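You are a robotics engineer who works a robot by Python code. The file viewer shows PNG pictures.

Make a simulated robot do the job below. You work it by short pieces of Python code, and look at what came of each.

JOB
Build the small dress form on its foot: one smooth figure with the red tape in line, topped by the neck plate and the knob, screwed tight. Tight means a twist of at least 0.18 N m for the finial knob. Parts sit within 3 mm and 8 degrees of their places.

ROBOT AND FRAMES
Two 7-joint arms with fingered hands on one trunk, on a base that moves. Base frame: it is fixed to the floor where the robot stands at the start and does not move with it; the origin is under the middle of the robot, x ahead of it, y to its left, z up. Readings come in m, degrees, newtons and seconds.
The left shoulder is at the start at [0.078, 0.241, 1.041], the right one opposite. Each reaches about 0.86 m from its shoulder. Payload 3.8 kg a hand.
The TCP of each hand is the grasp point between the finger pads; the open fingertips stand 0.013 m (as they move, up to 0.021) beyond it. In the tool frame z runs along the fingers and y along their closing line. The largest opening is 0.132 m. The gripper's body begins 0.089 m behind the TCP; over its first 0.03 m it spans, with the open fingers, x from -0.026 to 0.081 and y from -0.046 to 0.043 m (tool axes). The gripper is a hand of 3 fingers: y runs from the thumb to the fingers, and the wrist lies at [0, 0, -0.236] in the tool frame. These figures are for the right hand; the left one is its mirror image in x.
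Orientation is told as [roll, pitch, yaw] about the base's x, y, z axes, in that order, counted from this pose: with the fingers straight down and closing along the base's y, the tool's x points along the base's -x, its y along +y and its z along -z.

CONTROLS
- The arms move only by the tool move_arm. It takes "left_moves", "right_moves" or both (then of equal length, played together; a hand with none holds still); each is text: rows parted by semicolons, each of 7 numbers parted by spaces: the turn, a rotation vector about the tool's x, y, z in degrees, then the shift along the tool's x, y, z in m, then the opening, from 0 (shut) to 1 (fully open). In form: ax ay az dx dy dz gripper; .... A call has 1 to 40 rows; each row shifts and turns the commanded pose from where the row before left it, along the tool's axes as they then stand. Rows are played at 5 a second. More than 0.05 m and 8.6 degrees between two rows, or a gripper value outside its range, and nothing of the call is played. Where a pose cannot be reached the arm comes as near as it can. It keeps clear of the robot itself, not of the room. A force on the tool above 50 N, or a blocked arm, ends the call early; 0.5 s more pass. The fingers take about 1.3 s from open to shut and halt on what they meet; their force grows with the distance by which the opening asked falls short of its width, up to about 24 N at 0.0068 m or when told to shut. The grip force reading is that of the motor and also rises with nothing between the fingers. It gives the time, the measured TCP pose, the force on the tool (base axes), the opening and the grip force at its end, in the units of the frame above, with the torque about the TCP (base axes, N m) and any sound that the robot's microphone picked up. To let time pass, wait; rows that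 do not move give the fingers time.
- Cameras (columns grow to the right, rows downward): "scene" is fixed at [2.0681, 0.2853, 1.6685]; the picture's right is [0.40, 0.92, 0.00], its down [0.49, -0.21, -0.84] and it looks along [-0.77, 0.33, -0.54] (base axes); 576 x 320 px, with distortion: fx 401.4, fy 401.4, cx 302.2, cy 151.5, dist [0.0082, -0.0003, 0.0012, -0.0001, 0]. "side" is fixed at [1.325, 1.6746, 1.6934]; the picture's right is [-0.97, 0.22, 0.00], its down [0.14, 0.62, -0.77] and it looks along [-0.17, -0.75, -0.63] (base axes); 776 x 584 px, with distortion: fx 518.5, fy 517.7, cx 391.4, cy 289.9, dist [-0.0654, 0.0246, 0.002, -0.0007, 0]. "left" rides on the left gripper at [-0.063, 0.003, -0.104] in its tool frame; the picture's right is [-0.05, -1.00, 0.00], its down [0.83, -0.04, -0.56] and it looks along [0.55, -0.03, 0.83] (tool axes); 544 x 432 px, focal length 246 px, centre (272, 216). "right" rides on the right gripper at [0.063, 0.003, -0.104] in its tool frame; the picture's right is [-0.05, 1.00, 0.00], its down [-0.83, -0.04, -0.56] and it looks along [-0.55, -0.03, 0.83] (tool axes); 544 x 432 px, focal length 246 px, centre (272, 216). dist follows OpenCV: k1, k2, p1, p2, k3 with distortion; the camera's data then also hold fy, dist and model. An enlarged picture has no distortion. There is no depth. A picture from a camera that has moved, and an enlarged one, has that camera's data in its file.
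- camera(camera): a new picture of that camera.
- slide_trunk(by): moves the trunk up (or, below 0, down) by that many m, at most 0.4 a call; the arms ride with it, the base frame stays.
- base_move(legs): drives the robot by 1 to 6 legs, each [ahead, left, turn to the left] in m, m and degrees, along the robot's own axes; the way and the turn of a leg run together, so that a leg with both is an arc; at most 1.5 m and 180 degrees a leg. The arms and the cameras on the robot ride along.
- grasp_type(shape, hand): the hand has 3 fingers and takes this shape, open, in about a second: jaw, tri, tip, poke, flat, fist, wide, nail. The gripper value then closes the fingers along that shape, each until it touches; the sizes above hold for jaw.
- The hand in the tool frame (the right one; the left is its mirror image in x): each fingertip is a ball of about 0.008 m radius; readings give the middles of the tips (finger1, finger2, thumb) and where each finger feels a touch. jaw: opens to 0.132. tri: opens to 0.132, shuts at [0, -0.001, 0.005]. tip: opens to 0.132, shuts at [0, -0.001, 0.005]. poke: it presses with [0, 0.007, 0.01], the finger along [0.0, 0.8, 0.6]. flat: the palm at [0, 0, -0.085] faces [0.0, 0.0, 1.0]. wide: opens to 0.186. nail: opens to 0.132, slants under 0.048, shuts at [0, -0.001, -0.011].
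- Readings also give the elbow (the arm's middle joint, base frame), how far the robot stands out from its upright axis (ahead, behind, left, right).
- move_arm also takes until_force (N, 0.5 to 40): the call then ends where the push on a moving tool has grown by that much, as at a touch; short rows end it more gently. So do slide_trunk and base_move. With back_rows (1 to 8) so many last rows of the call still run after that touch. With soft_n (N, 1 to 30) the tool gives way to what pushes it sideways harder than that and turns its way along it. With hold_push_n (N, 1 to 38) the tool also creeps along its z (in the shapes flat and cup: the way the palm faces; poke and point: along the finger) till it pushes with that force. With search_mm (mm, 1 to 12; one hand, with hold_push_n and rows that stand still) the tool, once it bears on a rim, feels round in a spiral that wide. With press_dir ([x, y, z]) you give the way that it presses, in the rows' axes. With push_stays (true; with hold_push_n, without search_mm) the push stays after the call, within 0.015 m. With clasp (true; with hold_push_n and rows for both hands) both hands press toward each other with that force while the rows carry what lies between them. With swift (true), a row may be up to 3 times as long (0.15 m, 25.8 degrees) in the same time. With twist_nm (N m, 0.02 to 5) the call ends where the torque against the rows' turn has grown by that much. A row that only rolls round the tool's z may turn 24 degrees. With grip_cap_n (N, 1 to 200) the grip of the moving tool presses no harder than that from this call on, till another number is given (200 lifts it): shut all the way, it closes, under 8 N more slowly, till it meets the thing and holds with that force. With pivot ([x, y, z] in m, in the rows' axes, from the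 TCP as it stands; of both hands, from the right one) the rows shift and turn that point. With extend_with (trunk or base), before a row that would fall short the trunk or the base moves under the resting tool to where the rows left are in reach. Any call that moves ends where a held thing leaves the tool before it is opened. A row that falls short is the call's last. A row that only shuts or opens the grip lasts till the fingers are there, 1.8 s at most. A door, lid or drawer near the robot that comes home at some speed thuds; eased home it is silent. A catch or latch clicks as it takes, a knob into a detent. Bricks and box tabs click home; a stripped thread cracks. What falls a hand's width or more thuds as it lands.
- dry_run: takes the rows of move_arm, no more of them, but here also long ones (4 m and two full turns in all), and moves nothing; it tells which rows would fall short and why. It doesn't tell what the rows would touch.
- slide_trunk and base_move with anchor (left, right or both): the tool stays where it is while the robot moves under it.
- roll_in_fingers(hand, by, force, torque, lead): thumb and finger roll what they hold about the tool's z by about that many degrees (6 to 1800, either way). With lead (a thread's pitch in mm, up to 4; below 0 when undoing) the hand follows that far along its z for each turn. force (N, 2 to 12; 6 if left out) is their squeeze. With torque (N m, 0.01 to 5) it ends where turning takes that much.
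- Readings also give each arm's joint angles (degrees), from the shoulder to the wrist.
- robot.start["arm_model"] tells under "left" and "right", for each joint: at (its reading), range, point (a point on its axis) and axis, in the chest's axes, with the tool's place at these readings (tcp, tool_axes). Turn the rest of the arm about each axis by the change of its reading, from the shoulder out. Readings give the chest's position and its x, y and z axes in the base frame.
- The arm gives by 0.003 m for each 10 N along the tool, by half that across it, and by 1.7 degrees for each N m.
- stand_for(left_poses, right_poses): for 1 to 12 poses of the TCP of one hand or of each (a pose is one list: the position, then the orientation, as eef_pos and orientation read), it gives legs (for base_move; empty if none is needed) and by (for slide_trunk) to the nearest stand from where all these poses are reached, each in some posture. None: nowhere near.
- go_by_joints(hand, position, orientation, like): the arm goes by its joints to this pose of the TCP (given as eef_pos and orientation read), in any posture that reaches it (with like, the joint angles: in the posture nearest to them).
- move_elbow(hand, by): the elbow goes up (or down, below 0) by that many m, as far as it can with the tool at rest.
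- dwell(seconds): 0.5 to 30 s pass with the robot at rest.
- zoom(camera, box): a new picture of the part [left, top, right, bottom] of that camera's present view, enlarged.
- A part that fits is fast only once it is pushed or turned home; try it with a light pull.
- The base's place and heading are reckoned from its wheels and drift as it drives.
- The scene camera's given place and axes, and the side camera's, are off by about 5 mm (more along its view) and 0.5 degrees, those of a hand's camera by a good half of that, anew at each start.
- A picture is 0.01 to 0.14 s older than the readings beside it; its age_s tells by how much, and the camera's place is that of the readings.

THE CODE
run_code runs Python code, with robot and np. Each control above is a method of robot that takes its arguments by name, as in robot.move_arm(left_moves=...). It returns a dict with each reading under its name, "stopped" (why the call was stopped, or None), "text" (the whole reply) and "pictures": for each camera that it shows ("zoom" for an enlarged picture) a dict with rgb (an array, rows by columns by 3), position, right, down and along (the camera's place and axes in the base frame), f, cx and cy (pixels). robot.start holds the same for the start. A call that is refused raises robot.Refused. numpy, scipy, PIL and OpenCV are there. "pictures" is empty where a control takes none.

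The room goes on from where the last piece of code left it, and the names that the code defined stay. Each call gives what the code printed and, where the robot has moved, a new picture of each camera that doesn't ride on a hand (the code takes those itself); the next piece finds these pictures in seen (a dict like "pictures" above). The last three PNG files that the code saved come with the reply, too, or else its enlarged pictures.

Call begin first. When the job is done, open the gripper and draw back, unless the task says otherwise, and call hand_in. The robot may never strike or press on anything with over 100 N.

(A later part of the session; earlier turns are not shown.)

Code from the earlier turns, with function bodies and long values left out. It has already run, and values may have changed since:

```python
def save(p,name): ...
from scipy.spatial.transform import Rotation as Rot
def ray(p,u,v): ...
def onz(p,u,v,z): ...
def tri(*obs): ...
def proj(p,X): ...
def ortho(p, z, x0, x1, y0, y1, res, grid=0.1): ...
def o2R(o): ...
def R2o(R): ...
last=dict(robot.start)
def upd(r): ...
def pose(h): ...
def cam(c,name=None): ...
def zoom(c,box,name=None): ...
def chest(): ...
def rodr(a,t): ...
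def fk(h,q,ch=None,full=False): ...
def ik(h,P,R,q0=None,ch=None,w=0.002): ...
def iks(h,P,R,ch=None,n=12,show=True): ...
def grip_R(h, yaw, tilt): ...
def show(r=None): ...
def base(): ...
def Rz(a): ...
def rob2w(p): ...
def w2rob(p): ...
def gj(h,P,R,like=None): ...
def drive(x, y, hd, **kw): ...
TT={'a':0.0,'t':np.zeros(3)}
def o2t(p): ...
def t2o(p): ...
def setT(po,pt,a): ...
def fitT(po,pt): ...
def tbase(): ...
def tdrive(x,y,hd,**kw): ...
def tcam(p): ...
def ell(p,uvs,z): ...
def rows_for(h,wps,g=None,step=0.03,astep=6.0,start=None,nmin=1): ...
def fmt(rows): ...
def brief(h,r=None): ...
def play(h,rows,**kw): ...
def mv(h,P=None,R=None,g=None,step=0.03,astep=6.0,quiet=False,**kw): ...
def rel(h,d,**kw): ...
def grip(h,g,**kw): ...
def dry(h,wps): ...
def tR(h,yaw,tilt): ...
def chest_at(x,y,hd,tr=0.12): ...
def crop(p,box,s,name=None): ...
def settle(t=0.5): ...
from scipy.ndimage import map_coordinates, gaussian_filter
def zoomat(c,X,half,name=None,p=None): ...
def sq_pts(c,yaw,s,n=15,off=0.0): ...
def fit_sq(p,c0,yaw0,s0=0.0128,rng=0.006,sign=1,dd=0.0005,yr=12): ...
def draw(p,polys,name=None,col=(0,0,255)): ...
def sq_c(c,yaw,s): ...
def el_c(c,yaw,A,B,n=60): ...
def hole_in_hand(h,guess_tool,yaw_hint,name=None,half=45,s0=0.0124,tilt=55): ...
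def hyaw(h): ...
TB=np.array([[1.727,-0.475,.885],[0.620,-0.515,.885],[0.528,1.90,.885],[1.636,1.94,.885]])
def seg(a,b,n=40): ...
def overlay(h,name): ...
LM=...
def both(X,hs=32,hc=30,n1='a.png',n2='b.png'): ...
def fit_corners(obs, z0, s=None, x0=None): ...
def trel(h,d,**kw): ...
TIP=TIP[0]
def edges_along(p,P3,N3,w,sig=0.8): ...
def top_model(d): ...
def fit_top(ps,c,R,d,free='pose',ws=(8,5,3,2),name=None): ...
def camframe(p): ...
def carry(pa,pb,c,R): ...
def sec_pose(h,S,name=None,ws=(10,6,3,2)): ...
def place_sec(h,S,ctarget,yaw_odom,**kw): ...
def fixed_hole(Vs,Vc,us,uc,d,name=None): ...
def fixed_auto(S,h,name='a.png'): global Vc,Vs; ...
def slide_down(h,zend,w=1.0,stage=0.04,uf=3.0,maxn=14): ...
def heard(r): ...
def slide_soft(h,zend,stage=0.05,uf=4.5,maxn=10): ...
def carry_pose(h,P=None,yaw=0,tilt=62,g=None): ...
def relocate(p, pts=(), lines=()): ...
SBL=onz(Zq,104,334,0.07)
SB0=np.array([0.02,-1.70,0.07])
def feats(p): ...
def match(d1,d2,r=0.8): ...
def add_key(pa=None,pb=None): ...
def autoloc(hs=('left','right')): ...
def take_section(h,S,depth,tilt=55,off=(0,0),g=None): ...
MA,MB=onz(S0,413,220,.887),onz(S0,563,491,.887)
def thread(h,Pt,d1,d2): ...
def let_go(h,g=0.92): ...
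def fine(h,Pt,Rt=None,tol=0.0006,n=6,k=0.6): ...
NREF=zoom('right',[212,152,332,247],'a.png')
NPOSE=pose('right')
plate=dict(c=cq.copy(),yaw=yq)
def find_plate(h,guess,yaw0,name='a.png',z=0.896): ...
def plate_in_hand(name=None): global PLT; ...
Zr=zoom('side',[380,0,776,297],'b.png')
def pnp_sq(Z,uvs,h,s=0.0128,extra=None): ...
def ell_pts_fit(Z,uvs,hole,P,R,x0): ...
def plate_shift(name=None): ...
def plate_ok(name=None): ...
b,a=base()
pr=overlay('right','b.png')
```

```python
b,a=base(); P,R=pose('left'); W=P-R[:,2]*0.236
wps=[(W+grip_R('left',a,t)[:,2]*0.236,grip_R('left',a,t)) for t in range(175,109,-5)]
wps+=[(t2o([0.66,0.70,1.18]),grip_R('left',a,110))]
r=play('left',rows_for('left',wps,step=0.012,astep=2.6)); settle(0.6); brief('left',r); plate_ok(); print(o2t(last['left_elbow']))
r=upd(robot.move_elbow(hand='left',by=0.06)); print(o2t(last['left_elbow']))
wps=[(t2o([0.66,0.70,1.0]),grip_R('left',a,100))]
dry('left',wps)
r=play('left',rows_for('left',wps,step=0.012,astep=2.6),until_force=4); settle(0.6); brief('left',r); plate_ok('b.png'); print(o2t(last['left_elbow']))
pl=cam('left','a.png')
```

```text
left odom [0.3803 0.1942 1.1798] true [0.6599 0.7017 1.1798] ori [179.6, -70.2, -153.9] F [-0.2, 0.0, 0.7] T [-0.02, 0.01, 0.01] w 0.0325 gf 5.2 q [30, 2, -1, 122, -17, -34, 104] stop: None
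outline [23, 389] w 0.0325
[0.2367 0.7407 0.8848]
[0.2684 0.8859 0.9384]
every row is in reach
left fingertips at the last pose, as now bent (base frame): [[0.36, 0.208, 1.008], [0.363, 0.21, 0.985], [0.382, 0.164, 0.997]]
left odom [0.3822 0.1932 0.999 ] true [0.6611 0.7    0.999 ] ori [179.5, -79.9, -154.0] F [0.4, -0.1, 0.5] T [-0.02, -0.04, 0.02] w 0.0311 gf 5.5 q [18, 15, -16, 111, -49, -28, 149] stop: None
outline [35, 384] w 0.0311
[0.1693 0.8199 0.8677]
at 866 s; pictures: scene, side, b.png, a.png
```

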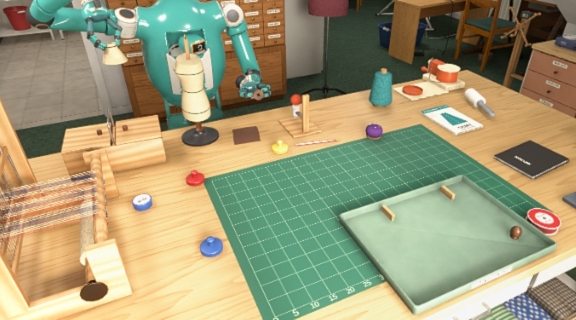

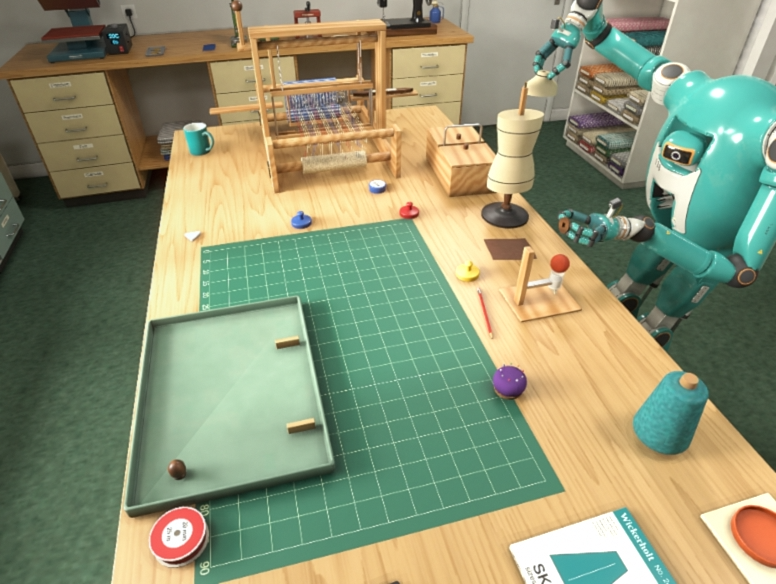

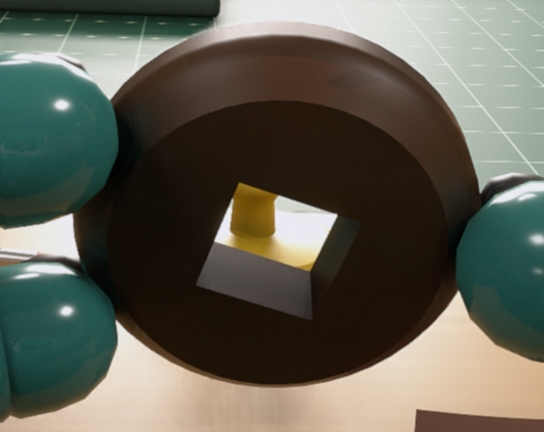

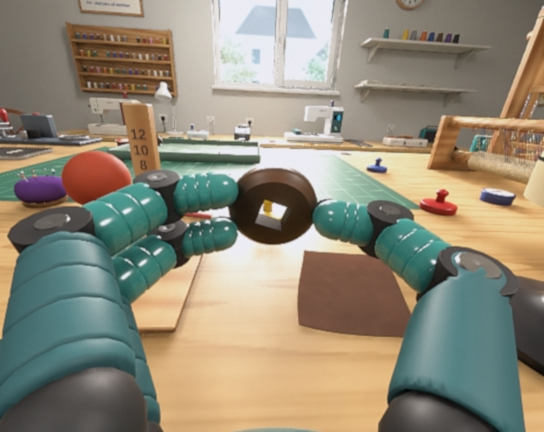

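```python
wps=[(t2o([0.675,0.70,0.955]),grip_R('left',a-3,90)),(t2o([0.675,0.70,0.922]),grip_R('left',a-10,62)),(t2o([0.665,0.70,0.908]),grip_R('left',a-15,30)),(t2o([0.655,0.70,0.898]),grip_R('left',a-15,0))]
d_=dry('left',wps)
if 'every row is in reach' in d_['text']:
    r=play('left',rows_for('left',wps,step=0.008,astep=3)); brief('left',r); print(heard(r))
    settle(0.5); pl=cam('left','a.png'); plate_ok('b.png'); zoom('side',[480,215,600,305],'c.png')
```

```text
every row is in reach
left fingertips at the last pose, as now bent (base frame): [[0.384, 0.214, 0.908], [0.36, 0.21, 0.908], [0.381, 0.163, 0.91]]
left odom [0.3771 0.1903 0.8978] true [0.6553 0.6996 0.8978] ori [-0.2, 0.0, 10.6] F [0.1, -0.1, 0.2] T [-0.02, 0.02, 0.01] w 0.0308 gf 5.4 q [70, 33, -36, 67, 58, -104, 109] stop: None
[]
outline [20, 384] w 0.0308
at 874 s; pictures: scene, side, a.png, b.png, c.png
```

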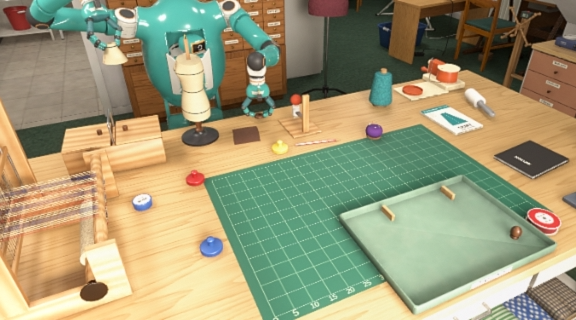

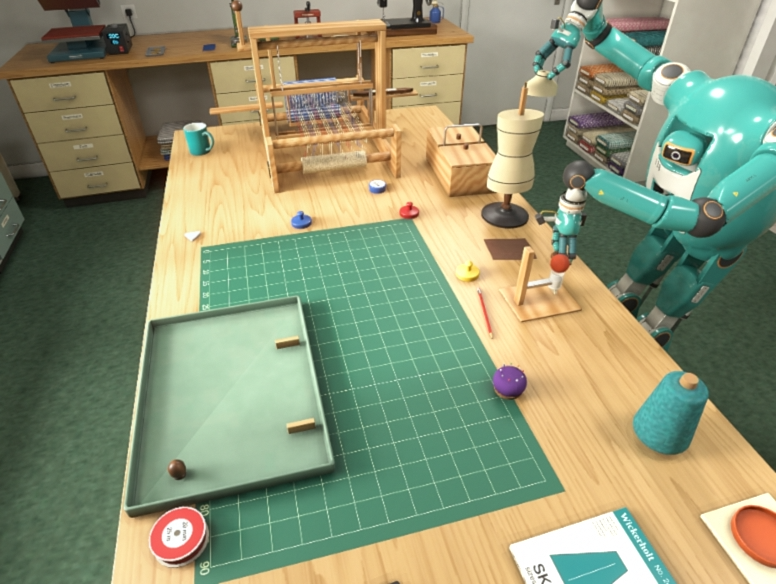

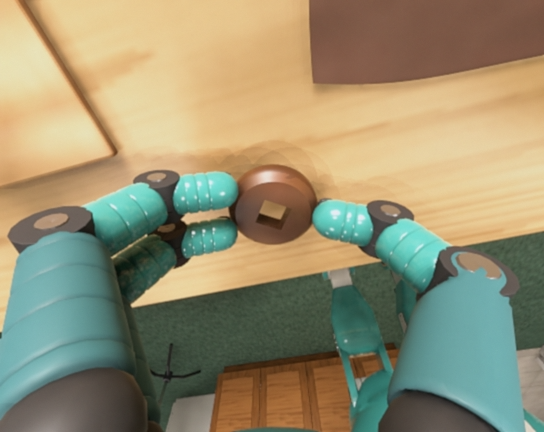

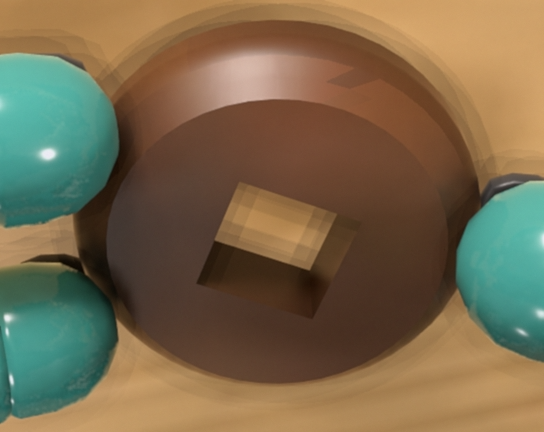

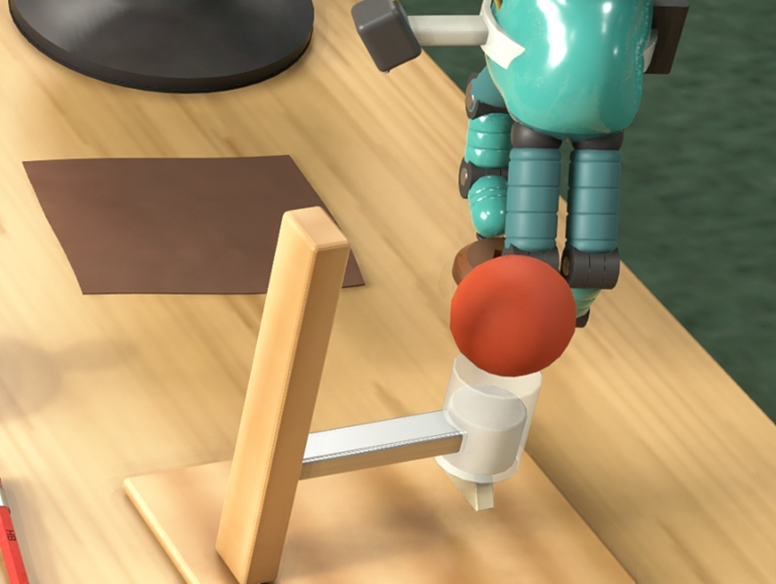

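```python
r=rel('left',[0,0,-0.022],step=0.002,until_force=1.5); settle(0.5); brief('left'); ZT=pose('left')[0][2]
grip('left',0.42); rel('left',[0,0,0.07],step=0.012); settle(0.7)
pl=cam('left','a.png')
cq,yq=find_plate('left',pose('left')[0]*[1,1,0]+[0,0,0.892],hyaw('left')-19,'b.png',z=0.892); plate.update(true=o2t(cq),tyaw=yq+TT['a']); print(plate)
b,a=base()
r=upd(robot.move_elbow(hand='left',by=0.15))
mv('left',rob2w([0.46,0.36,1.16]),grip_R('left',a-25,35),step=0.02,astep=4,g=1.0)
mv('right',rob2w([0.44,-0.25,1.385]),grip_R('right',a+20,30),step=0.02,astep=3); print(last['right_elbow']); show()
```

```text
left odom [0.3767 0.1882 0.8808] true [0.654  0.6979 0.8808] ori [-0.2, -0.1, 10.6] F [0.1, 0.4, 0.4] T [-0.01, 0.03, 0.02] w 0.0308 gf 5.2 q [68, 33, -36, 66, 57, -102, 109] stop: stopped in row 11 (left hand): the force on the tool changed by as much as was asked; the commanded pose now lies on the row's line, as far along as the tool got
   MISS [-0.0003 -0.0023  0.005 ] 0.0
left odom [0.3753 0.189  0.8815] true [0.6531 0.6992 0.8815] ori [-0.2, -0.1, 10.6] F [0.8, -0.2, -0.6] T [0.02, 0.0, -0.01] w 0.0308 gf 5.0 q [68, 33, -36, 67, 57, -103, 109] stop: None
left odom [0.3763 0.1889 0.8827] true [0.654  0.6987 0.8827] ori [-0.2, -0.5, 10.6] F [0.0, -1.7, 4.0] T [0.14, 0.07, 0.03] w 0.0549 gf 0.1 q [68, 33, -36, 67, 57, -103, 109] stop: None
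left odom [0.3782 0.1893 0.9498] true [0.6559 0.6982 0.9498] ori [-0.2, -0.4, 10.6] F [-0.1, 0.3, 0.0] T [0.0, -0.01, 0.0] w 0.0554 gf 0.0 q [76, 37, -39, 68, 65, -107, 111] stop: None
   MISS [ 0.0019  0.0004 -0.0029] 0.1
plate [0.376  0.1892 0.892 ] [0.6538 0.699  0.892 ] yaw -7.571410771707348 0.012587529135047756
{'c': array([1.0195, 0.973 , 0.896 ]), 'yaw': np.float64(268.61966777446946), 'true': array([0.6538, 0.699 , 0.892 ]), 'tyaw': np.float64(-33.08007518363189)}
left odom [0.1982 0.2891 1.1633] true [0.5364 0.8658 1.1633] ori [0.1, -34.7, 0.5] F [-0.1, -1.5, -0.2] T [0.0, -0.03, 0.0] w 0.1315 gf 0.0 q [121, 108, -94, 114, 109, -64, 96] stop: None
   MISS [-0.0004 -0.0017  0.0033] 0.3
right odom [ 0.4444 -0.2699  1.3849] true [0.5178 0.2553 1.3849] ori [0.0, 30.1, -134.2] F [0.3, 1.1, 0.3] T [0.02, 0.02, 0.0] w 0.0328 gf 24.3 q [124, 76, -52, 86, 106, -110, 118] stop: None
[0.3164, -0.546, 1.3671]
t 888.9 stopped None base [-0.0607, -0.2326, 25.6] out [0.514, 0.28, 0.614, 0.523] trunk [-0.474, 0.008]
  left [0.1979, 0.2893, 1.1629] [0.0, -34.7, 0.6] F [-0.1, 0.1, 0.1] T [0.0, -0.02, 0.01] w 0.1315 gf 0.0 q [120.2, 108.2, -93.4, 113.9, 109.2, -64.1, 95.7]
  right [0.4444, -0.2699, 1.3849] [0.0, 30.1, -134.2] F [0.3, 1.1, 0.3] T [0.02, 0.02, 0.0] w 0.0328 gf 24.3 q [123.5, 75.6, -52.1, 86.0, 105.7, -109.5, 117.6]
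at 889 s; pictures: scene, side, a.png, b.png
```

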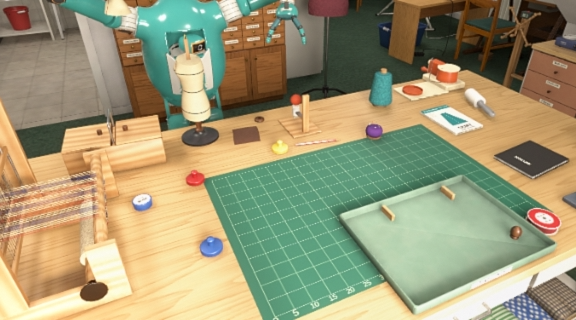

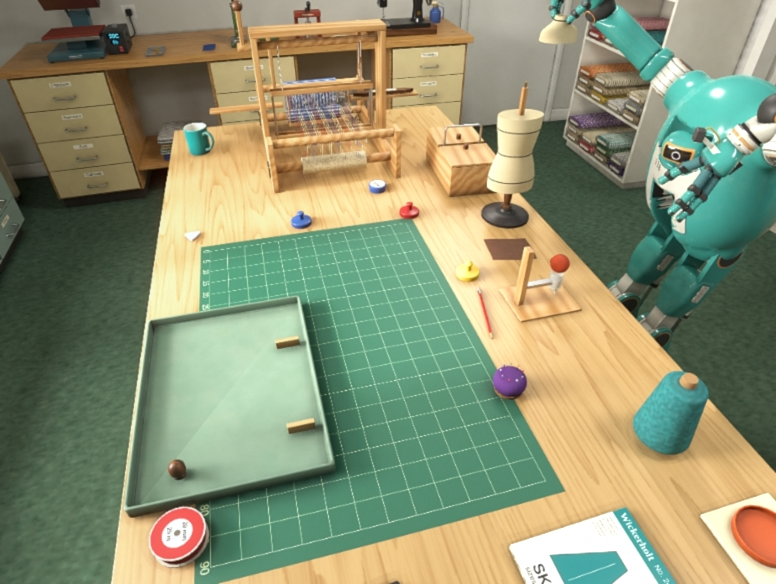

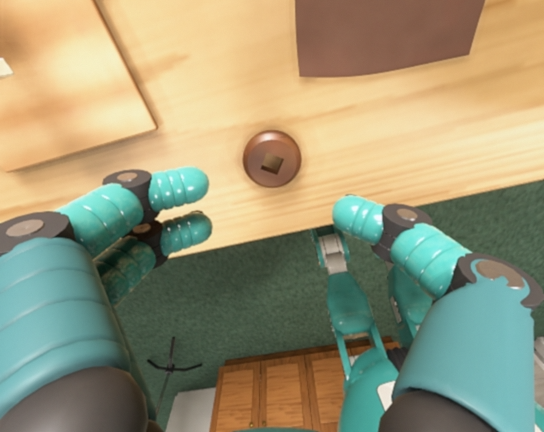

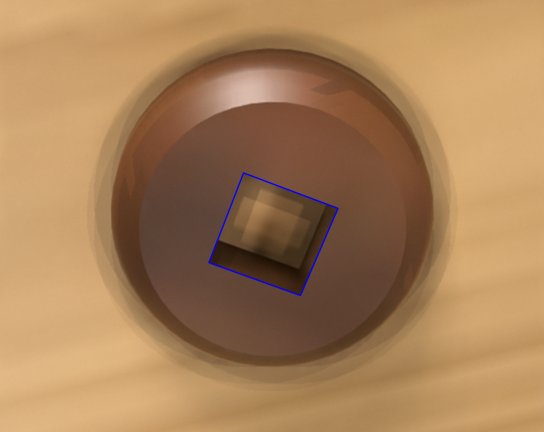

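```python
tdrive(0.1,0.61,-18); tdrive(0.2,0.61,None); settle(0.5)
pl=cam('left','a.png')
print(autoloc(('left',)))
mv('right',t2o([0.689,0.453,1.37]),tR('right',2,30),step=0.015,astep=3); settle(1.0)
pr=cam('right','b.png'); NZ=zoom('right',[232,168,314,233],'c.png')
```

```text
drive -> [-0.0876, -0.1292, 6.8] None
  true (array([0.0983, 0.6114]), np.float64(-18.70866441192453))
drive -> [0.0045, -0.0891, 7.2] None
  true (array([0.1987, 0.6079]), np.float64(-18.308664411924553))
autoloc: too few 3
False
right odom [ 0.5146 -0.0174  1.3714] true [0.6899 0.4529 1.3714] ori [0.0, 30.0, -152.6] F [0.1, -0.6, -0.8] T [0.01, -0.02, 0.0] w 0.0328 gf 23.5 q [133, 37, -64, 61, 97, -99, 128] stop: None
at 899 s; pictures: scene, side, a.png, b.png, c.png
```

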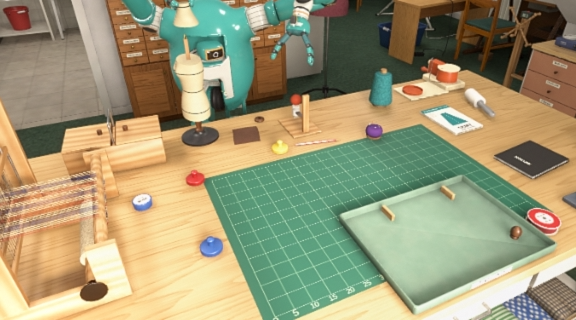

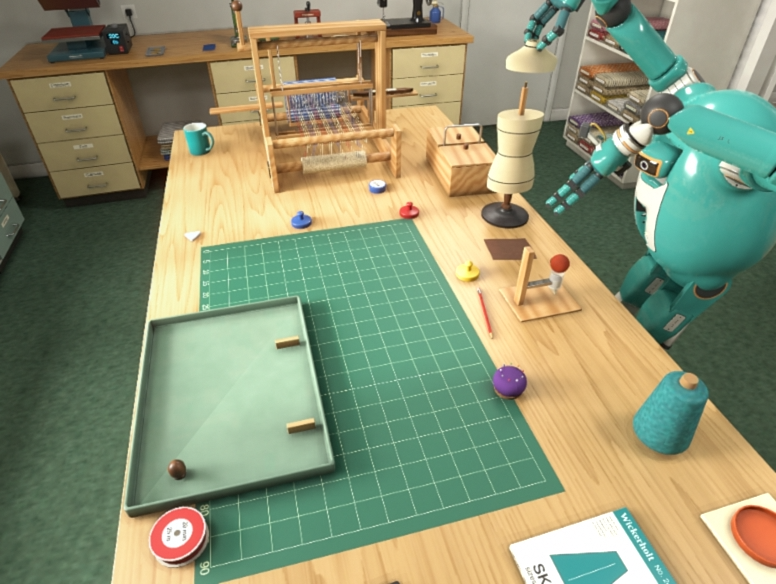

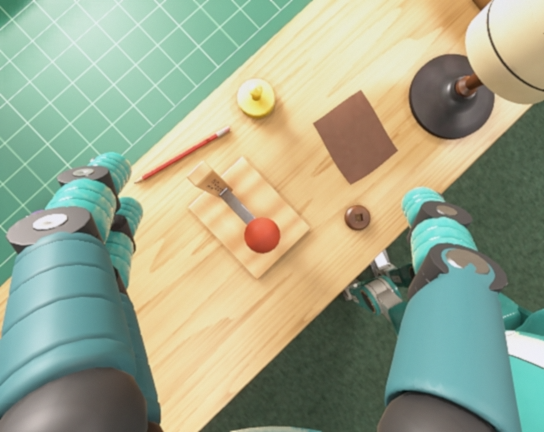

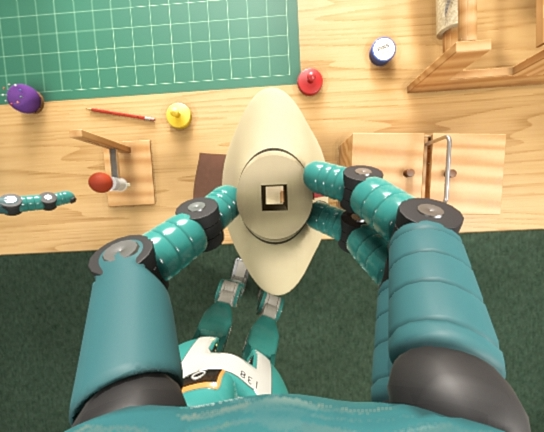

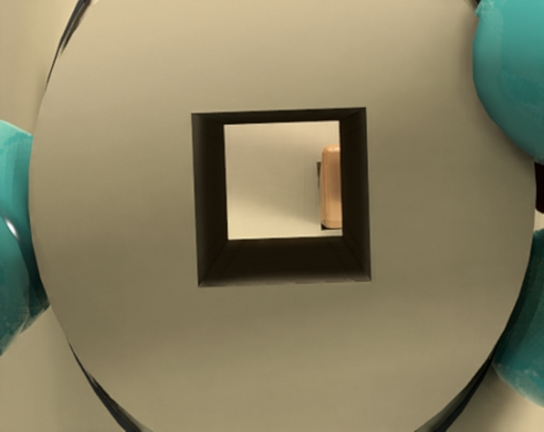

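```python
def sq3(p,uvs,s):
    uvs=np.array(uvs,float); z0=p['position'][2]-0.1
    X=np.array([onz(p,*uv,z0) for uv in uvs]); L=np.mean([np.linalg.norm(X[i]-X[(i+1)%4]) for i in range(4)])
    X=p['position']+(X-p['position'])*s/L
    v=X[0]+X[1]-X[2]-X[3]; w=X[0]+X[3]-X[1]-X[2]
    y1=np.degrees(np.arctan2(v[1],v[0])); y2=np.degrees(np.arctan2(w[1],w[0]))-90
    return X.mean(0), y1+((y2-y1+180)%360-180)/2
def neck_axis(p,top,bot):
    t,yt=sq3(p,top,0.0128); b_,yb=sq3(p,bot,0.0128); ax=(t-b_); L=np.linalg.norm(ax); ax/=L
    print('top',t,'bottom',b_,'len %.4f'%L,'tilt',np.degrees(ax[:2]),'yaw %.1f %.1f'%(yt,yb)); return t,b_,ax,yt
t0,b0,ax0,y0=neck_axis(NREF,[(212,159),(333,154),(337,275),(217,280)],[(247,180),(326,177),(329,256),(250,259)])
t1,b1,ax1,y1=neck_axis(NZ,[(191,113),(366,106),(372,282),(198,287)],[(224,124),(339,121),(343,236),(228,239)])
P,R=pose('right'); up=R@NPOSE[1].T@ax0; print('ref up now',np.degrees(up[:2]), 'hand up',np.degrees((R@NPOSE[1].T)[:2,2]))
e0=onz(NZ,322,145,1.262); e1=onz(NZ,324,229,1.262); print(e0,e1,np.linalg.norm(e0-e1))
pt=(e0+e1)/2+Rz(y1)@[0,-0.0056,0]; print('pole',pt,o2t(pt),pt-b1)
relocate(pr,[((25,98),LM['pin']),((100,182),LM['ball']),((78,134),LM['post']),((382,50),LM['tape']),((299,82),MA)])
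print(o2t(pt),y1+TT['a'])
```

```text
top [0.9976 0.6503 0.9465] bottom [0.9973 0.6503 0.8837] len 0.0628 tilt [0.3166 0.023 ] yaw -79.0 -79.0
top [ 0.5188 -0.0186  1.3718] bottom [ 0.5209 -0.0167  1.3092] len 0.0627 tilt [-1.9363 -1.7186] yaw 26.8 26.5
ref up now [-0.1894  0.4515] hand up [-0.0795  0.1537]
[ 0.5283 -0.0184  1.262 ] [ 0.5178 -0.0236  1.262 ] 0.011738407275675862
pole [ 0.5256 -0.026   1.262 ] [0.6961 0.4404 1.262 ] [ 0.0047 -0.0093 -0.0472]
shift [0.0023 0.0156 0.1172] res [-2.9 -0.2  0.4  1.9 -3.1 -0.5  6.  -3.3 -0.2  2.8] (array([0.2012, 0.6235]), np.float64(-18.191420694473777))
[0.6987 0.457  1.262 ] 1.419503548855495
at 899 s; pictures: none, as the robot has not moved
```

```python
bias=up-(R@NPOSE[1].T)[:,2]
axt=ax1-bias; axt/=np.linalg.norm(axt)
M=Rot.from_rotvec(np.cross(axt,[0,0,1])).as_matrix()
Pt=np.r_[pt[:2],b1[2]-0.02]+M@(P-b1); Rt=M@R
fine('right',Pt,Rt,n=3,tol=0.001)
NZ=zoom('right',[232,168,314,233],'a.png')
Vs,Vc=both(TIP+[0,0,0.03],45,42,'b.png','c.png')
```

```text
e [ 0.0067 -0.0071 -0.0198]
   e [-0.0004 -0.0001  0.0017]
fine err [ 0.0004  0.0001 -0.0017]
at 902 s; pictures: scene, side, a.png, b.png, c.png
```

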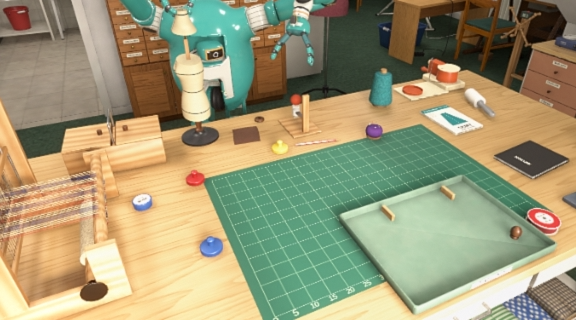

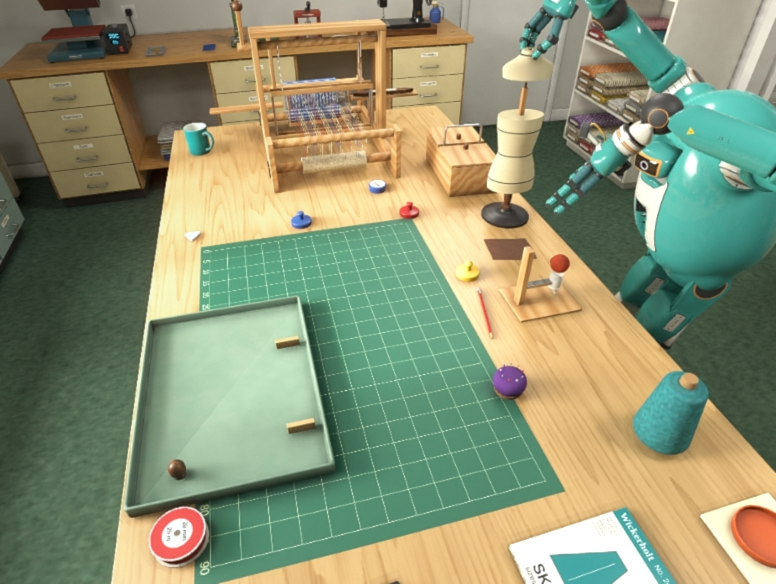

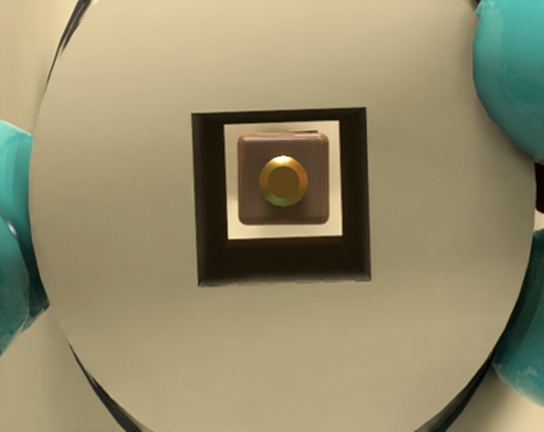

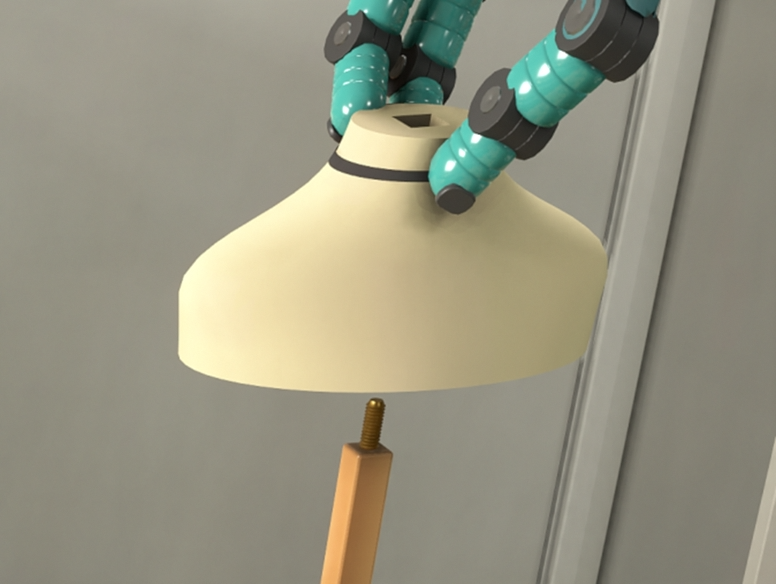

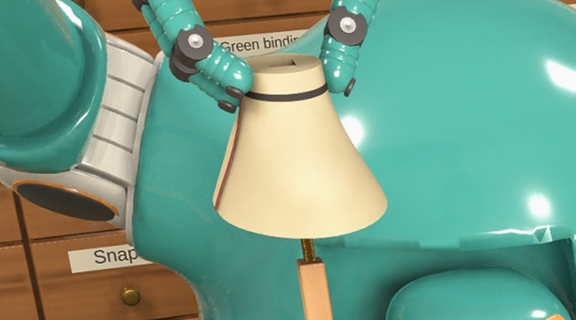

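```python
P0=pose('right')[0].copy(); print(P0)
r=mv('right',P0+[0,0,-0.048],step=0.003,until_force=2.5); r2=settle(0.7); print(r2['right_mean force'],pose('right')[0]-P0)
NZ=zoom('right',[232,168,314,233],'a.png')
if pose('right')[0][2]<P0[2]-0.035:
    print(slide_soft('right',P0[2]-0.108,stage=0.03,uf=5))
brief('right'); print(pose('right')[0]-P0)
Vs,Vc=both(TIP+[0,0,-0.05],45,42,'b.png','c.png')
```

```text
[ 0.5211 -0.0255  1.3506]
right odom [ 0.5209 -0.0259  1.3015] true [0.6946 0.4591 1.3015] ori [1.2, 27.4, -152.0] F [-0.8, 0.4, -0.4] T [0.01, -0.03, 0.02] w 0.0331 gf 24.1 q [126, 40, -65, 73, 96, -96, 134] stop: None
[0.21, -0.03, -0.68] [-0.0001 -0.0004 -0.049 ]
P [ 0.5209 -0.0258  1.3016] F [ 0.48 -0.08 -0.53] ori [1.2, 27.4, -152.0]
P [ 0.5204 -0.0242  1.2734] F [ 0.8  -0.37 -0.37] ori [1.3, 27.4, -152.2]
stopped at [ 0.5203 -0.0244  1.2506] [0.2, 0.1, 1.0] [0.6, 0.2, 1.51] stopped in row 7 (right hand): the force on the tool changed by as much as was a
True
right odom [ 0.5203 -0.0244  1.2506] true [0.6947 0.4608 1.2506] ori [1.2, 27.7, -152.1] F [0.0, 0.6, 1.4] T [-0.01, -0.01, -0.02] w 0.0327 gf 23.8 q [120, 42, -65, 83, 93, -92, 139] stop: None
[-0.0008  0.0011 -0.1   ]
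at 913 s; pictures: scene, side, a.png, b.png, c.png
```

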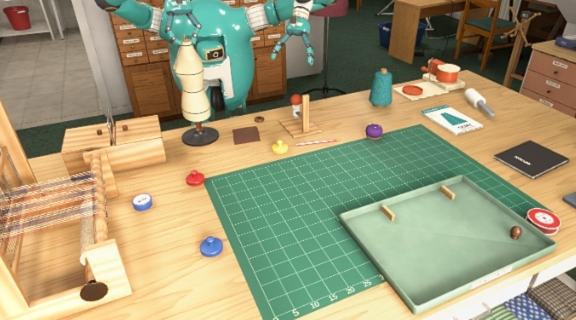

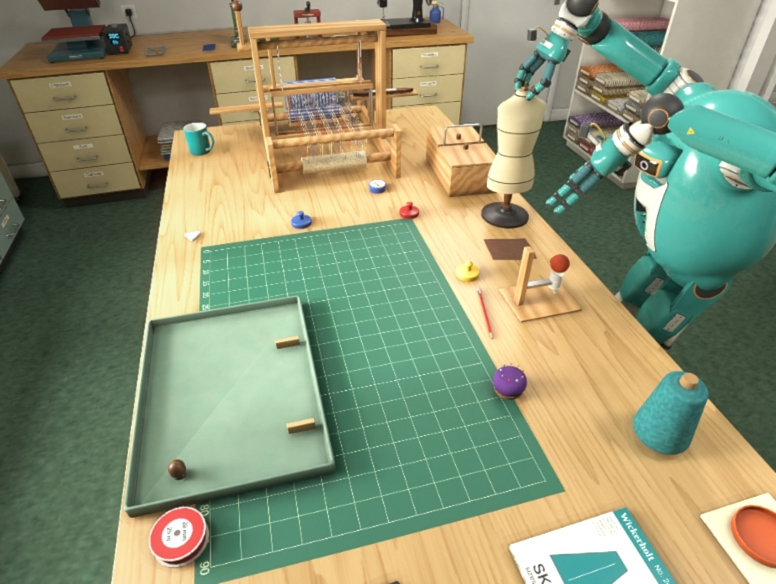

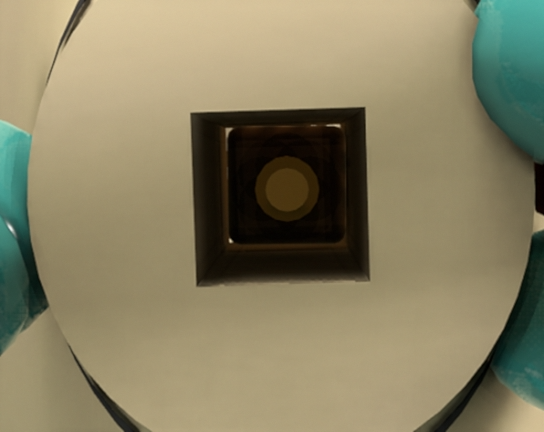

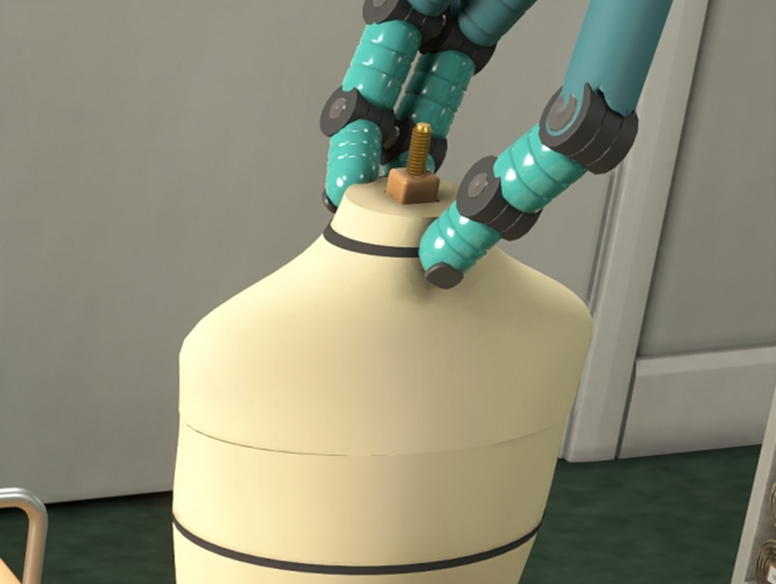

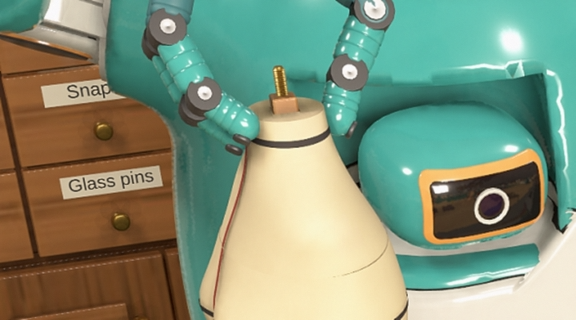

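```python
r=grip('right',0.6); print(heard(r))
P,R=pose('right'); POLE_R=P+R[:,2]*0.005
mv('right',P+[0,0,0.075],step=0.012,until_force=3); settle(0.8)
pr=cam('right'); Zp=zoom('right',[232,168,314,233],'a.png')
b,a=base()
mv('right',rob2w([0.40,-0.30,1.3]),grip_R('right',a+20,45),step=0.025,astep=4,g=1.0)
print(w2rob(POLE_R))
for hd in (-20,-60,-100):
    print(hd); iks('left',np.r_[POLE_R[:2],1.30],grip_R('left',a+hd,0),n=8)
print('plate'); iks('left',t2o([0.654,0.699,0.885]),grip_R('left',a-20,0),n=8)
for st in [(0.25,0.5,-10),(0.26,0.45,0),(0.27,0.35,0),(0.28,0.6,-25)]:
    print(st); iks('left',[0.6934,0.453,1.30],grip_R('left',-40,0),chest_at(*st),n=8)
```

```text
right odom [ 0.5202 -0.0243  1.2503] true [0.6946 0.4609 1.2503] ori [1.1, 27.7, -152.1] F [0.8, 0.5, -0.3] T [-0.02, -0.03, 0.01] w 0.0768 gf 0.1 q [120, 42, -65, 83, 93, -92, 139] stop: None
[]
right odom [ 0.5194 -0.0253  1.3263] true [0.6935 0.4603 1.3263] ori [1.1, 27.6, -152.1] F [-0.2, -0.3, -0.1] T [-0.02, -0.04, -0.01] w 0.0769 gf 0.1 q [128, 39, -62, 69, 95, -99, 131] stop: None
right odom [ 0.4366 -0.3382  1.301 ] true [0.4845 0.2132 1.301 ] ori [-0.1, 45.1, -153.0] F [-0.3, -1.1, 0.0] T [-0.02, 0.0, -0.05] w 0.1321 gf 0.0 q [102, 108, -46, 120, 112, -78, 117] stop: None
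   MISS [-0.0025 -0.0017  0.001 ] 0.2
[0.5218 0.0003 1.2459]
-20
left none
-60
left none
-100
left none
plate
left [ 84.  68. -84. 116.  87. -74. 136.] err 0.0000 margin 28 elbow [0.21 0.4  1.2 ]
left [ 88.  68. -88. 116. -92.  71. -44.] err 0.0000 margin 28 elbow [0.21 0.4  1.22]
(0.25, 0.5, -10)
left [144.  38. -97.  59. -45. 105. -68.] err 0.0000 margin 10 elbow [0.54 0.69 1.44]
left [ 140.   38.  -89.   59.  130. -108.  115.] err 0.0000 margin 7 elbow [0.56 0.69 1.42]
left [ 159.  -12.  133.   59. -117. -115.   52.] err 0.0000 margin 0 elbow [0.43 0.49 1.4 ]
left [ 159.  -12.  133.   59.   63.  115. -128.] err 0.0000 margin 0 elbow [0.43 0.49 1.4 ]
(0.26, 0.45, 0)
left [144.  35. -95.  58. -44. 105. -75.] err 0.0000 margin 10 elbow [0.51 0.67 1.44]
left [ 140.   35.  -86.   58.  129. -109.  108.] err 0.0000 margin 6 elbow [0.53 0.68 1.42]
left [ 161.  -14.  136.   58. -117. -115.   46.] err 0.0000 margin 0 elbow [0.43 0.46 1.4 ]
(0.27, 0.35, 0)
left [144.  52. -95.  74. -46. 105. -77.] err 0.0000 margin 10 elbow [0.51 0.67 1.44]
left [ 140.   52.  -89.   74.  131. -108.  105.] err 0.0000 margin 7 elbow [0.52 0.67 1.43]
left [ 163.  -11.  133.   73.   55.  111. -152.] err 0.0000 margin 4 elbow [0.43 0.37 1.41]
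left [ 160.  -14.  125.   74. -120. -115.   25.] err 0.0000 margin 0 elbow [0.44 0.36 1.4 ]
(0.28, 0.6, -25)
left [144.  41. -96.  63. -45. 105. -52.] err 0.0000 margin 10 elbow [0.62 0.73 1.44]
left [ 141.   41.  -90.   63.  131. -107.  131.] err 0.0000 margin 8 elbow [0.63 0.72 1.43]
left [ 160.  -13.  133.   63.   62.  115. -116.] err 0.0000 margin 0 elbow [0.44 0.54 1.4 ]
left [ 160.  -13.  132.   63. -118. -115.   63.] err 0.0000 margin 0 elbow [0.44 0.54 1.4 ]
at 921 s; pictures: scene, side, a.png
```

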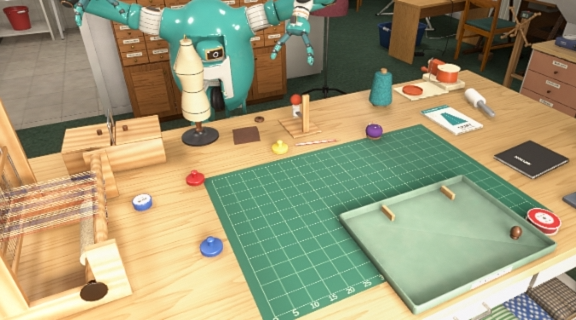

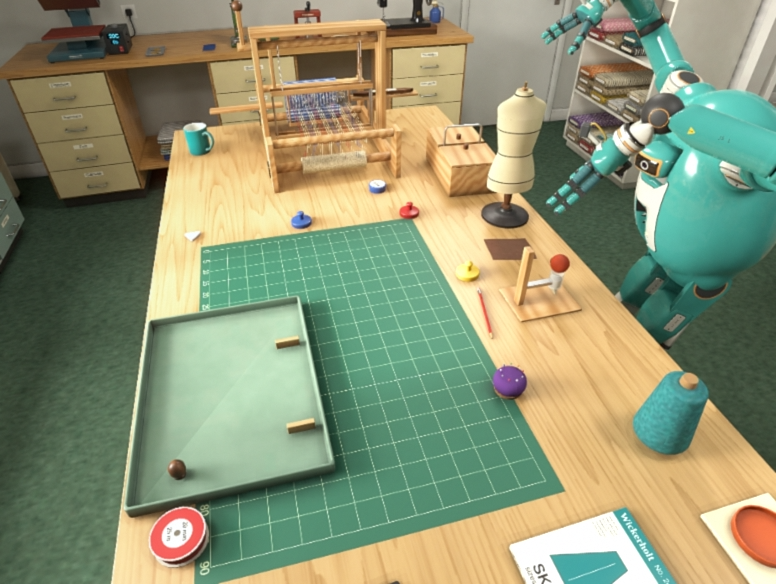

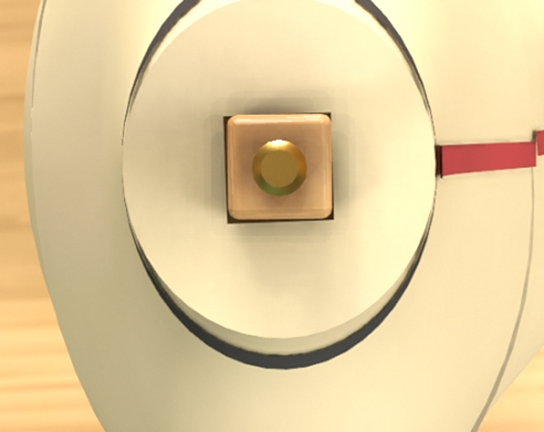

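```python
import inspect
print(tbase(), base())
brief('left'); brief('right')
cam('side','side.png'); cam('scene','scene.png'); cam('left','left.png')
```

```text
(array([0.2012, 0.6235]), np.float64(-18.191420694473777)) (array([ 0.0047, -0.089 ]), 7.2)
left odom [0.4159 0.3241 1.1622] true [0.7498 0.8204 1.1622] ori [0.1, -34.7, -17.8] F [0.4, -1.0, -0.7] T [0.01, 0.02, 0.0] w 0.1315 gf 0.1 q [119, 108, -93, 114, 109, -64, 96] stop: None
right odom [ 0.4366 -0.3382  1.301 ] true [0.4845 0.2132 1.301 ] ori [-0.1, 45.1, -153.0] F [-0.3, -1.1, 0.0] T [-0.02, 0.0, -0.05] w 0.1321 gf 0.0 q [102, 108, -46, 120, 112, -78, 117] stop: None
at 921 s; pictures: side.png, scene.png, left.png
```

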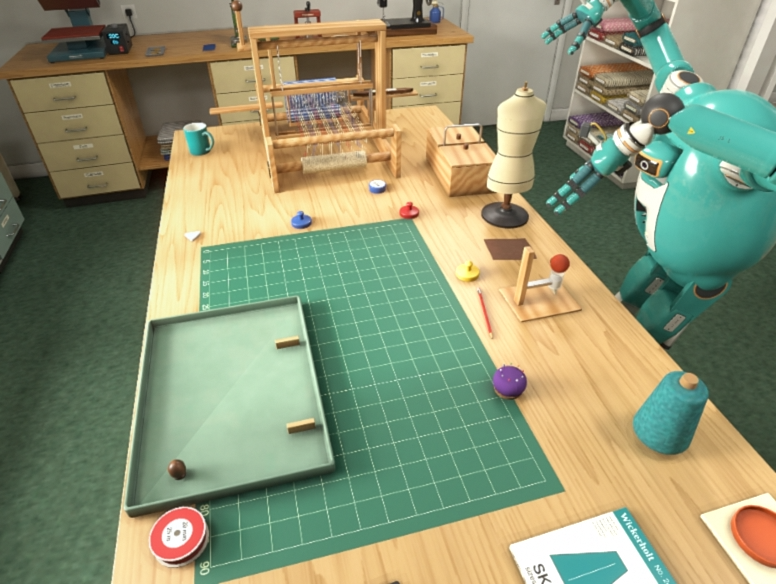

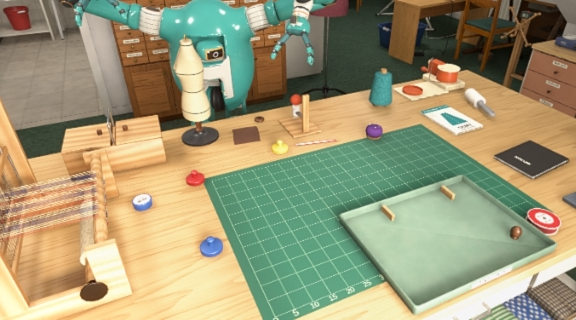

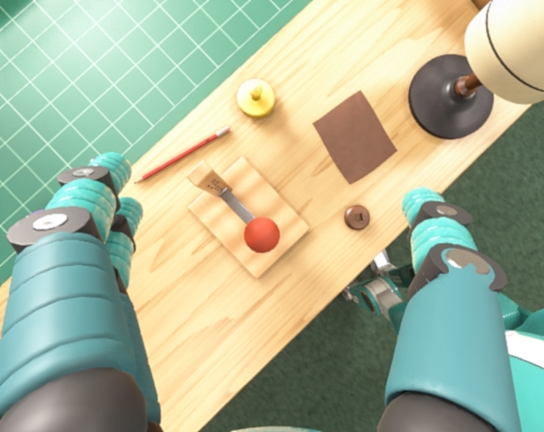

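```python
print({k:v for k,v in last.items() if k not in('text','pictures')})
def Rtrue(h,yaw,tilt):
    return Rz(TT['a'])@tR(h,yaw,tilt)
for st in [(0.26,0.45,0),(0.25,0.5,-10),(0.27,0.55,-15)]:
    ch=chest_at(*st)
    for yw in (-90,-60,-30,0,30):
        a=iks('left',[0.6934,0.453,1.30],Rtrue('left',yw,0),ch,n=6,show=False)
        b=iks('left',[0.654,0.699,0.885],Rtrue('left',yw,0),ch,n=6,show=False)
        print(st,yw,'pole',[(np.round(o[0]).astype(int).tolist(),round(o[2])) for o in a[:1]],'plate',[(np.round(o[0]).astype(int).tolist(),round(o[2])) for o in b[:1]])
```

```text
{'stopped': None, 't': 921.3, 'left_eef_pos': [0.4159, 0.3241, 1.1622], 'left_orientation': [0.1, -34.7, -17.8], 'left_wrist_force': [0.4, -1.0, -0.7], 'left_ft_torque': [0.01, 0.02, 0.0], 'left_grip_width': 0.1315, 'left_gripper_force': 0.1, 'left_shape': 'nail', 'left_fingertips': [[-0.0126, 0.0739, 0.0046], [0.0118, 0.0742, 0.0052], [0.0002, -0.0749, 0.004]], 'left_joint angles': [119.1, 107.9, -93.0, 113.7, 109.2, -63.7, 95.6], 'left_elbow': [0.0076, 0.4516, 1.3005], 'right_eef_pos': [0.4366, -0.3382, 1.301], 'right_orientation': [-0.1, 45.1, -153.0], 'right_wrist_force': [-0.3, -1.1, 0.0], 'right_ft_torque': [-0.02, 0.0, -0.05], 'right_grip_width': 0.1321, 'right_gripper_force': 0.0, 'right_shape': 'jaw', 'right_fingertips': [[0.0124, 0.0735, 0.0052], [-0.0115, 0.0733, 0.0052], [-0.0007, -0.0751, 0.0037]], 'right_joint angles': [101.7, 108.1, -45.8, 119.6, 111.7, -77.5, 116.6], 'right_elbow': [0.1298, -0.6154, 1.3114], 'trunk travel left (down, up)': [-0.476, 0.006], 'robot x, y, heading': [0.0047, -0.089, 7.2], 'stands out': [0.514, 0.28, 0.613, 0.611], 'chest position': [-0.0056, -0.0909, 1.1787], 'chest axes': [[0.9812, 0.1205, -0.1507], [-0.1219, 0.9925, 0.0001], [0.1496, 0.0183,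 0.9886]], 'arm_model': {'left': {'at': [42.23, 146.68, -9.41, 66.06, -40.68, 115.16, -101.46], 'range': [[-66.0, 170.0], [-23.0, 147.0], [-147.0, 147.0], [2.0, 144.0], [-164.0, 164.0], [-115.0, 115.0], [-172.0, 172.0]], 'point': [[0.02, 0.1739, 0.0], [0.0337, 0.2413, 0.0051], [-0.0076, 0.2992, 0.0706], [-0.08, 0.4321, 0.2406], [-0.0469, 0.4662, 0.3283], [0.0688, 0.5026, 0.4903], [0.0954, 0.5026, 0.4421]], 'axis': [[0.0, -0.9553, -0.2955], [0.7405, -0.1986, 0.6421], [0.4274, -0.5981, -0.6779], [0.3907, 0.7984, -0.4581], [-0.5717, -0.1796, -0.8006], [-0.174, 0.9801, -0.0957], [-0.4827, -0.0002, 0.8758]], 'slides': [False, False, False, False, False, False, False], 'tcp': [0.1829, 0.5026, 0.2833], 'tool_axes': [[-0.8758, 0.0001, -0.4827], [0.0, 1.0, 0.0002], [0.4827, 0.0002, -0.8758]]}, 'right': {'at': [148.78, 31.78, -63.78, 68.5, 115.37, -115.17, -10.51], 'range': [[-66.0, 170.0], [-23.0, 147.0], [-147.0, 147.0], [2.0, 144.0], [-164.0, 164.0], [-115.0, 115.0], [-172.0, 172.0]], 'point': [[0.02, -0.1739, 0.0], [0.0306, -0.2317, 0.0362], [0.0791, -0.2313, 0.1198], [0.1846, -0.2022, 0.3194], [0.1956, -0.1278, 0.3848], [0.1837, 0.0522, 0.4766], [0.2102, 0.0522, 0.4284]], 'axis': [[0.0, -0.9553, 0.2955], [0.8552, -0.1532, -0.4951], [0.5016, 0.004, 0.8651], [-0.8249, -0.2993, 0.4796], [-0.0588, 0.8892, 0.4537], [0.8615, -0.1844, 0.4731], [0.4815, 0.0008, -0.8764]], 'slides': [False, False, False, False, False, False, False], 'tcp': [0.2975, 0.0524, 0.2695], 'tool_axes': [[-0.8764, 0.002, -0.4815], [0.0014, 1.0, 0.0017], [0.4815, 0.0008, -0.8764]]}}, 'left hand out of reach, approached as far as the arm can': 'row 1', 'right hand out of reach, approached as far as the arm can': 'row 1', "right joints allow a turn about the tool's z of": [50.0, -280.0], "left joints allow a turn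 about the tool's z of": [260.0, -70.0], 'left_mean force': [0.2, 0.01, -0.12], 'right_mean force': [-0.1, -0.04, 0.38], 'left_touch': [[-0.0099, 0.0328, 0.0029], [0.0126, 0.0324, 0.0027], None], 'right_touch': [[0.0093, 0.0176, 0.0058], [-0.0114, 0.0192, 0.0055], [-0.0002, -0.0188, 0.0033]], 'stopped in row 6 (left hand)': "the force on the tool changed by as much as was asked; the commanded pose now lies on the row's line, as far along as the tool got", 'heard': 'snap', 'stopped in row 7 (right hand)': "the force on the tool changed by as much as was asked; the commanded pose now lies on the row's line, as far along as the tool got", 'stopped in row 15 (left hand)': "the force on the tool changed by as much as was asked; the commanded pose now lies on the row's line, as far along as the tool got", 'stopped in row 12 (right hand)': "the force on the tool changed by as much as was asked; the commanded pose now lies on the row's line, as far along as the tool got", 'stopped in row 6 (right hand)': "the force on the tool changed by as much as was asked; the commanded pose now lies on the row's line, as far along as the tool got", 'stopped in row 12 (left hand)': "the force on the tool changed by as much as was asked; the commanded pose now lies on the row's line, as far along as the tool got", 'stopped in row 11 (left hand)': "the force on the tool changed by as much as was asked; the commanded pose now lies on the row's line, as far along as the tool got"}
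(0.26, 0.45, 0) -90 pole [([143, 35, -92, 58, -46, 106, -124], 9)] plate [([83, 74, -83, 119, 87, -73, 63], 25)]
(0.26, 0.45, 0) -60 pole [([144, 35, -95, 58, -44, 106, -95], 9)] plate [([83, 74, -83, 119, 87, -73, 93], 25)]
(0.26, 0.45, 0) -30 pole [([145, 35, -95, 58, -44, 105, -65], 10)] plate [([82, 74, -82, 119, 87, -74, 123], 25)]
(0.26, 0.45, 0) 0 pole [([145, 35, -96, 58, -44, 105, -35], 10)] plate [([85, 75, -86, 119, -93, 72, -27], 25)]
(0.26, 0.45, 0) 30 pole [([145, 35, -96, 58, -44, 105, -5], 10)] plate [([85, 75, -86, 119, -93, 72, 3], 25)]
(0.25, 0.5, -10) -90 pole [([143, 38, -95, 59, -46, 106, -117], 9)] plate [([79, 80, -81, 125, 85, -73, 74], 19)]
(0.25, 0.5, -10) -60 pole [([144, 38, -96, 59, -45, 106, -88], 9)] plate [([80, 80, -82, 125, 85, -73, 104], 19)]
(0.25, 0.5, -10) -30 pole [([144, 38, -97, 59, -45, 105, -58], 10)] plate [([77, 80, -78, 125, 85, -74, 133], 19)]
(0.25, 0.5, -10) 0 pole [([144, 38, -97, 59, -45, 105, -28], 10)] plate [([81, 80, -83, 125, -95, 72, -16], 19)]
(0.25, 0.5, -10) 30 pole [([144, 38, -97, 59, -45, 105, 2], 10)] plate [([81, 80, -83, 125, -95, 72, 14], 19)]
(0.27, 0.55, -15) -90 pole [([144, 37, -94, 60, -45, 106, -110], 9)] plate [([79, 79, -81, 132, 83, -74, 87], 12)]
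(0.27, 0.55, -15) -60 pole [([144, 37, -95, 60, -44, 105, -80], 10)] plate [([78, 79, -80, 132, 82, -74, 117], 12)]
(0.27, 0.55, -15) -30 pole [([144, 37, -96, 60, -44, 105, -50], 10)] plate [([76, 79, -77, 132, 82, -76, 146], 12)]
(0.27, 0.55, -15) 0 pole [([144, 37, -96, 60, -44, 105, -20], 10)] plate [([81, 79, -83, 132, -97, 73, -3], 12)]
(0.27, 0.55, -15) 30 pole [([144, 37, -96, 60, -44, 105, 10], 10)] plate [([81, 79, -83, 132, -97, 73, 27], 12)]
at 921 s; pictures: none, as the robot has not moved
```

```python
setT(POLE_R,TIP,TT['a'])
tdrive(0.22,0.53,-9)
tdrive(0.255,0.45,0)
settle(0.8)
print(last['stands out'])
cam('side','side.png'); cam('scene','scene.png'); p=cam('left','left.png')
```

```text
drive -> [0.0612, -0.1583, 16.6] None
  true (array([0.219 , 0.5287]), np.float64(-8.791420694473771))
drive -> [0.1269, -0.2087, 25.3] None
  true (array([0.2567, 0.455 ]), np.float64(-0.09142069447378276))
[0.514, 0.28, 0.613, 0.611]
at 927 s; pictures: scene, side, side.png, scene.png, left.png
```

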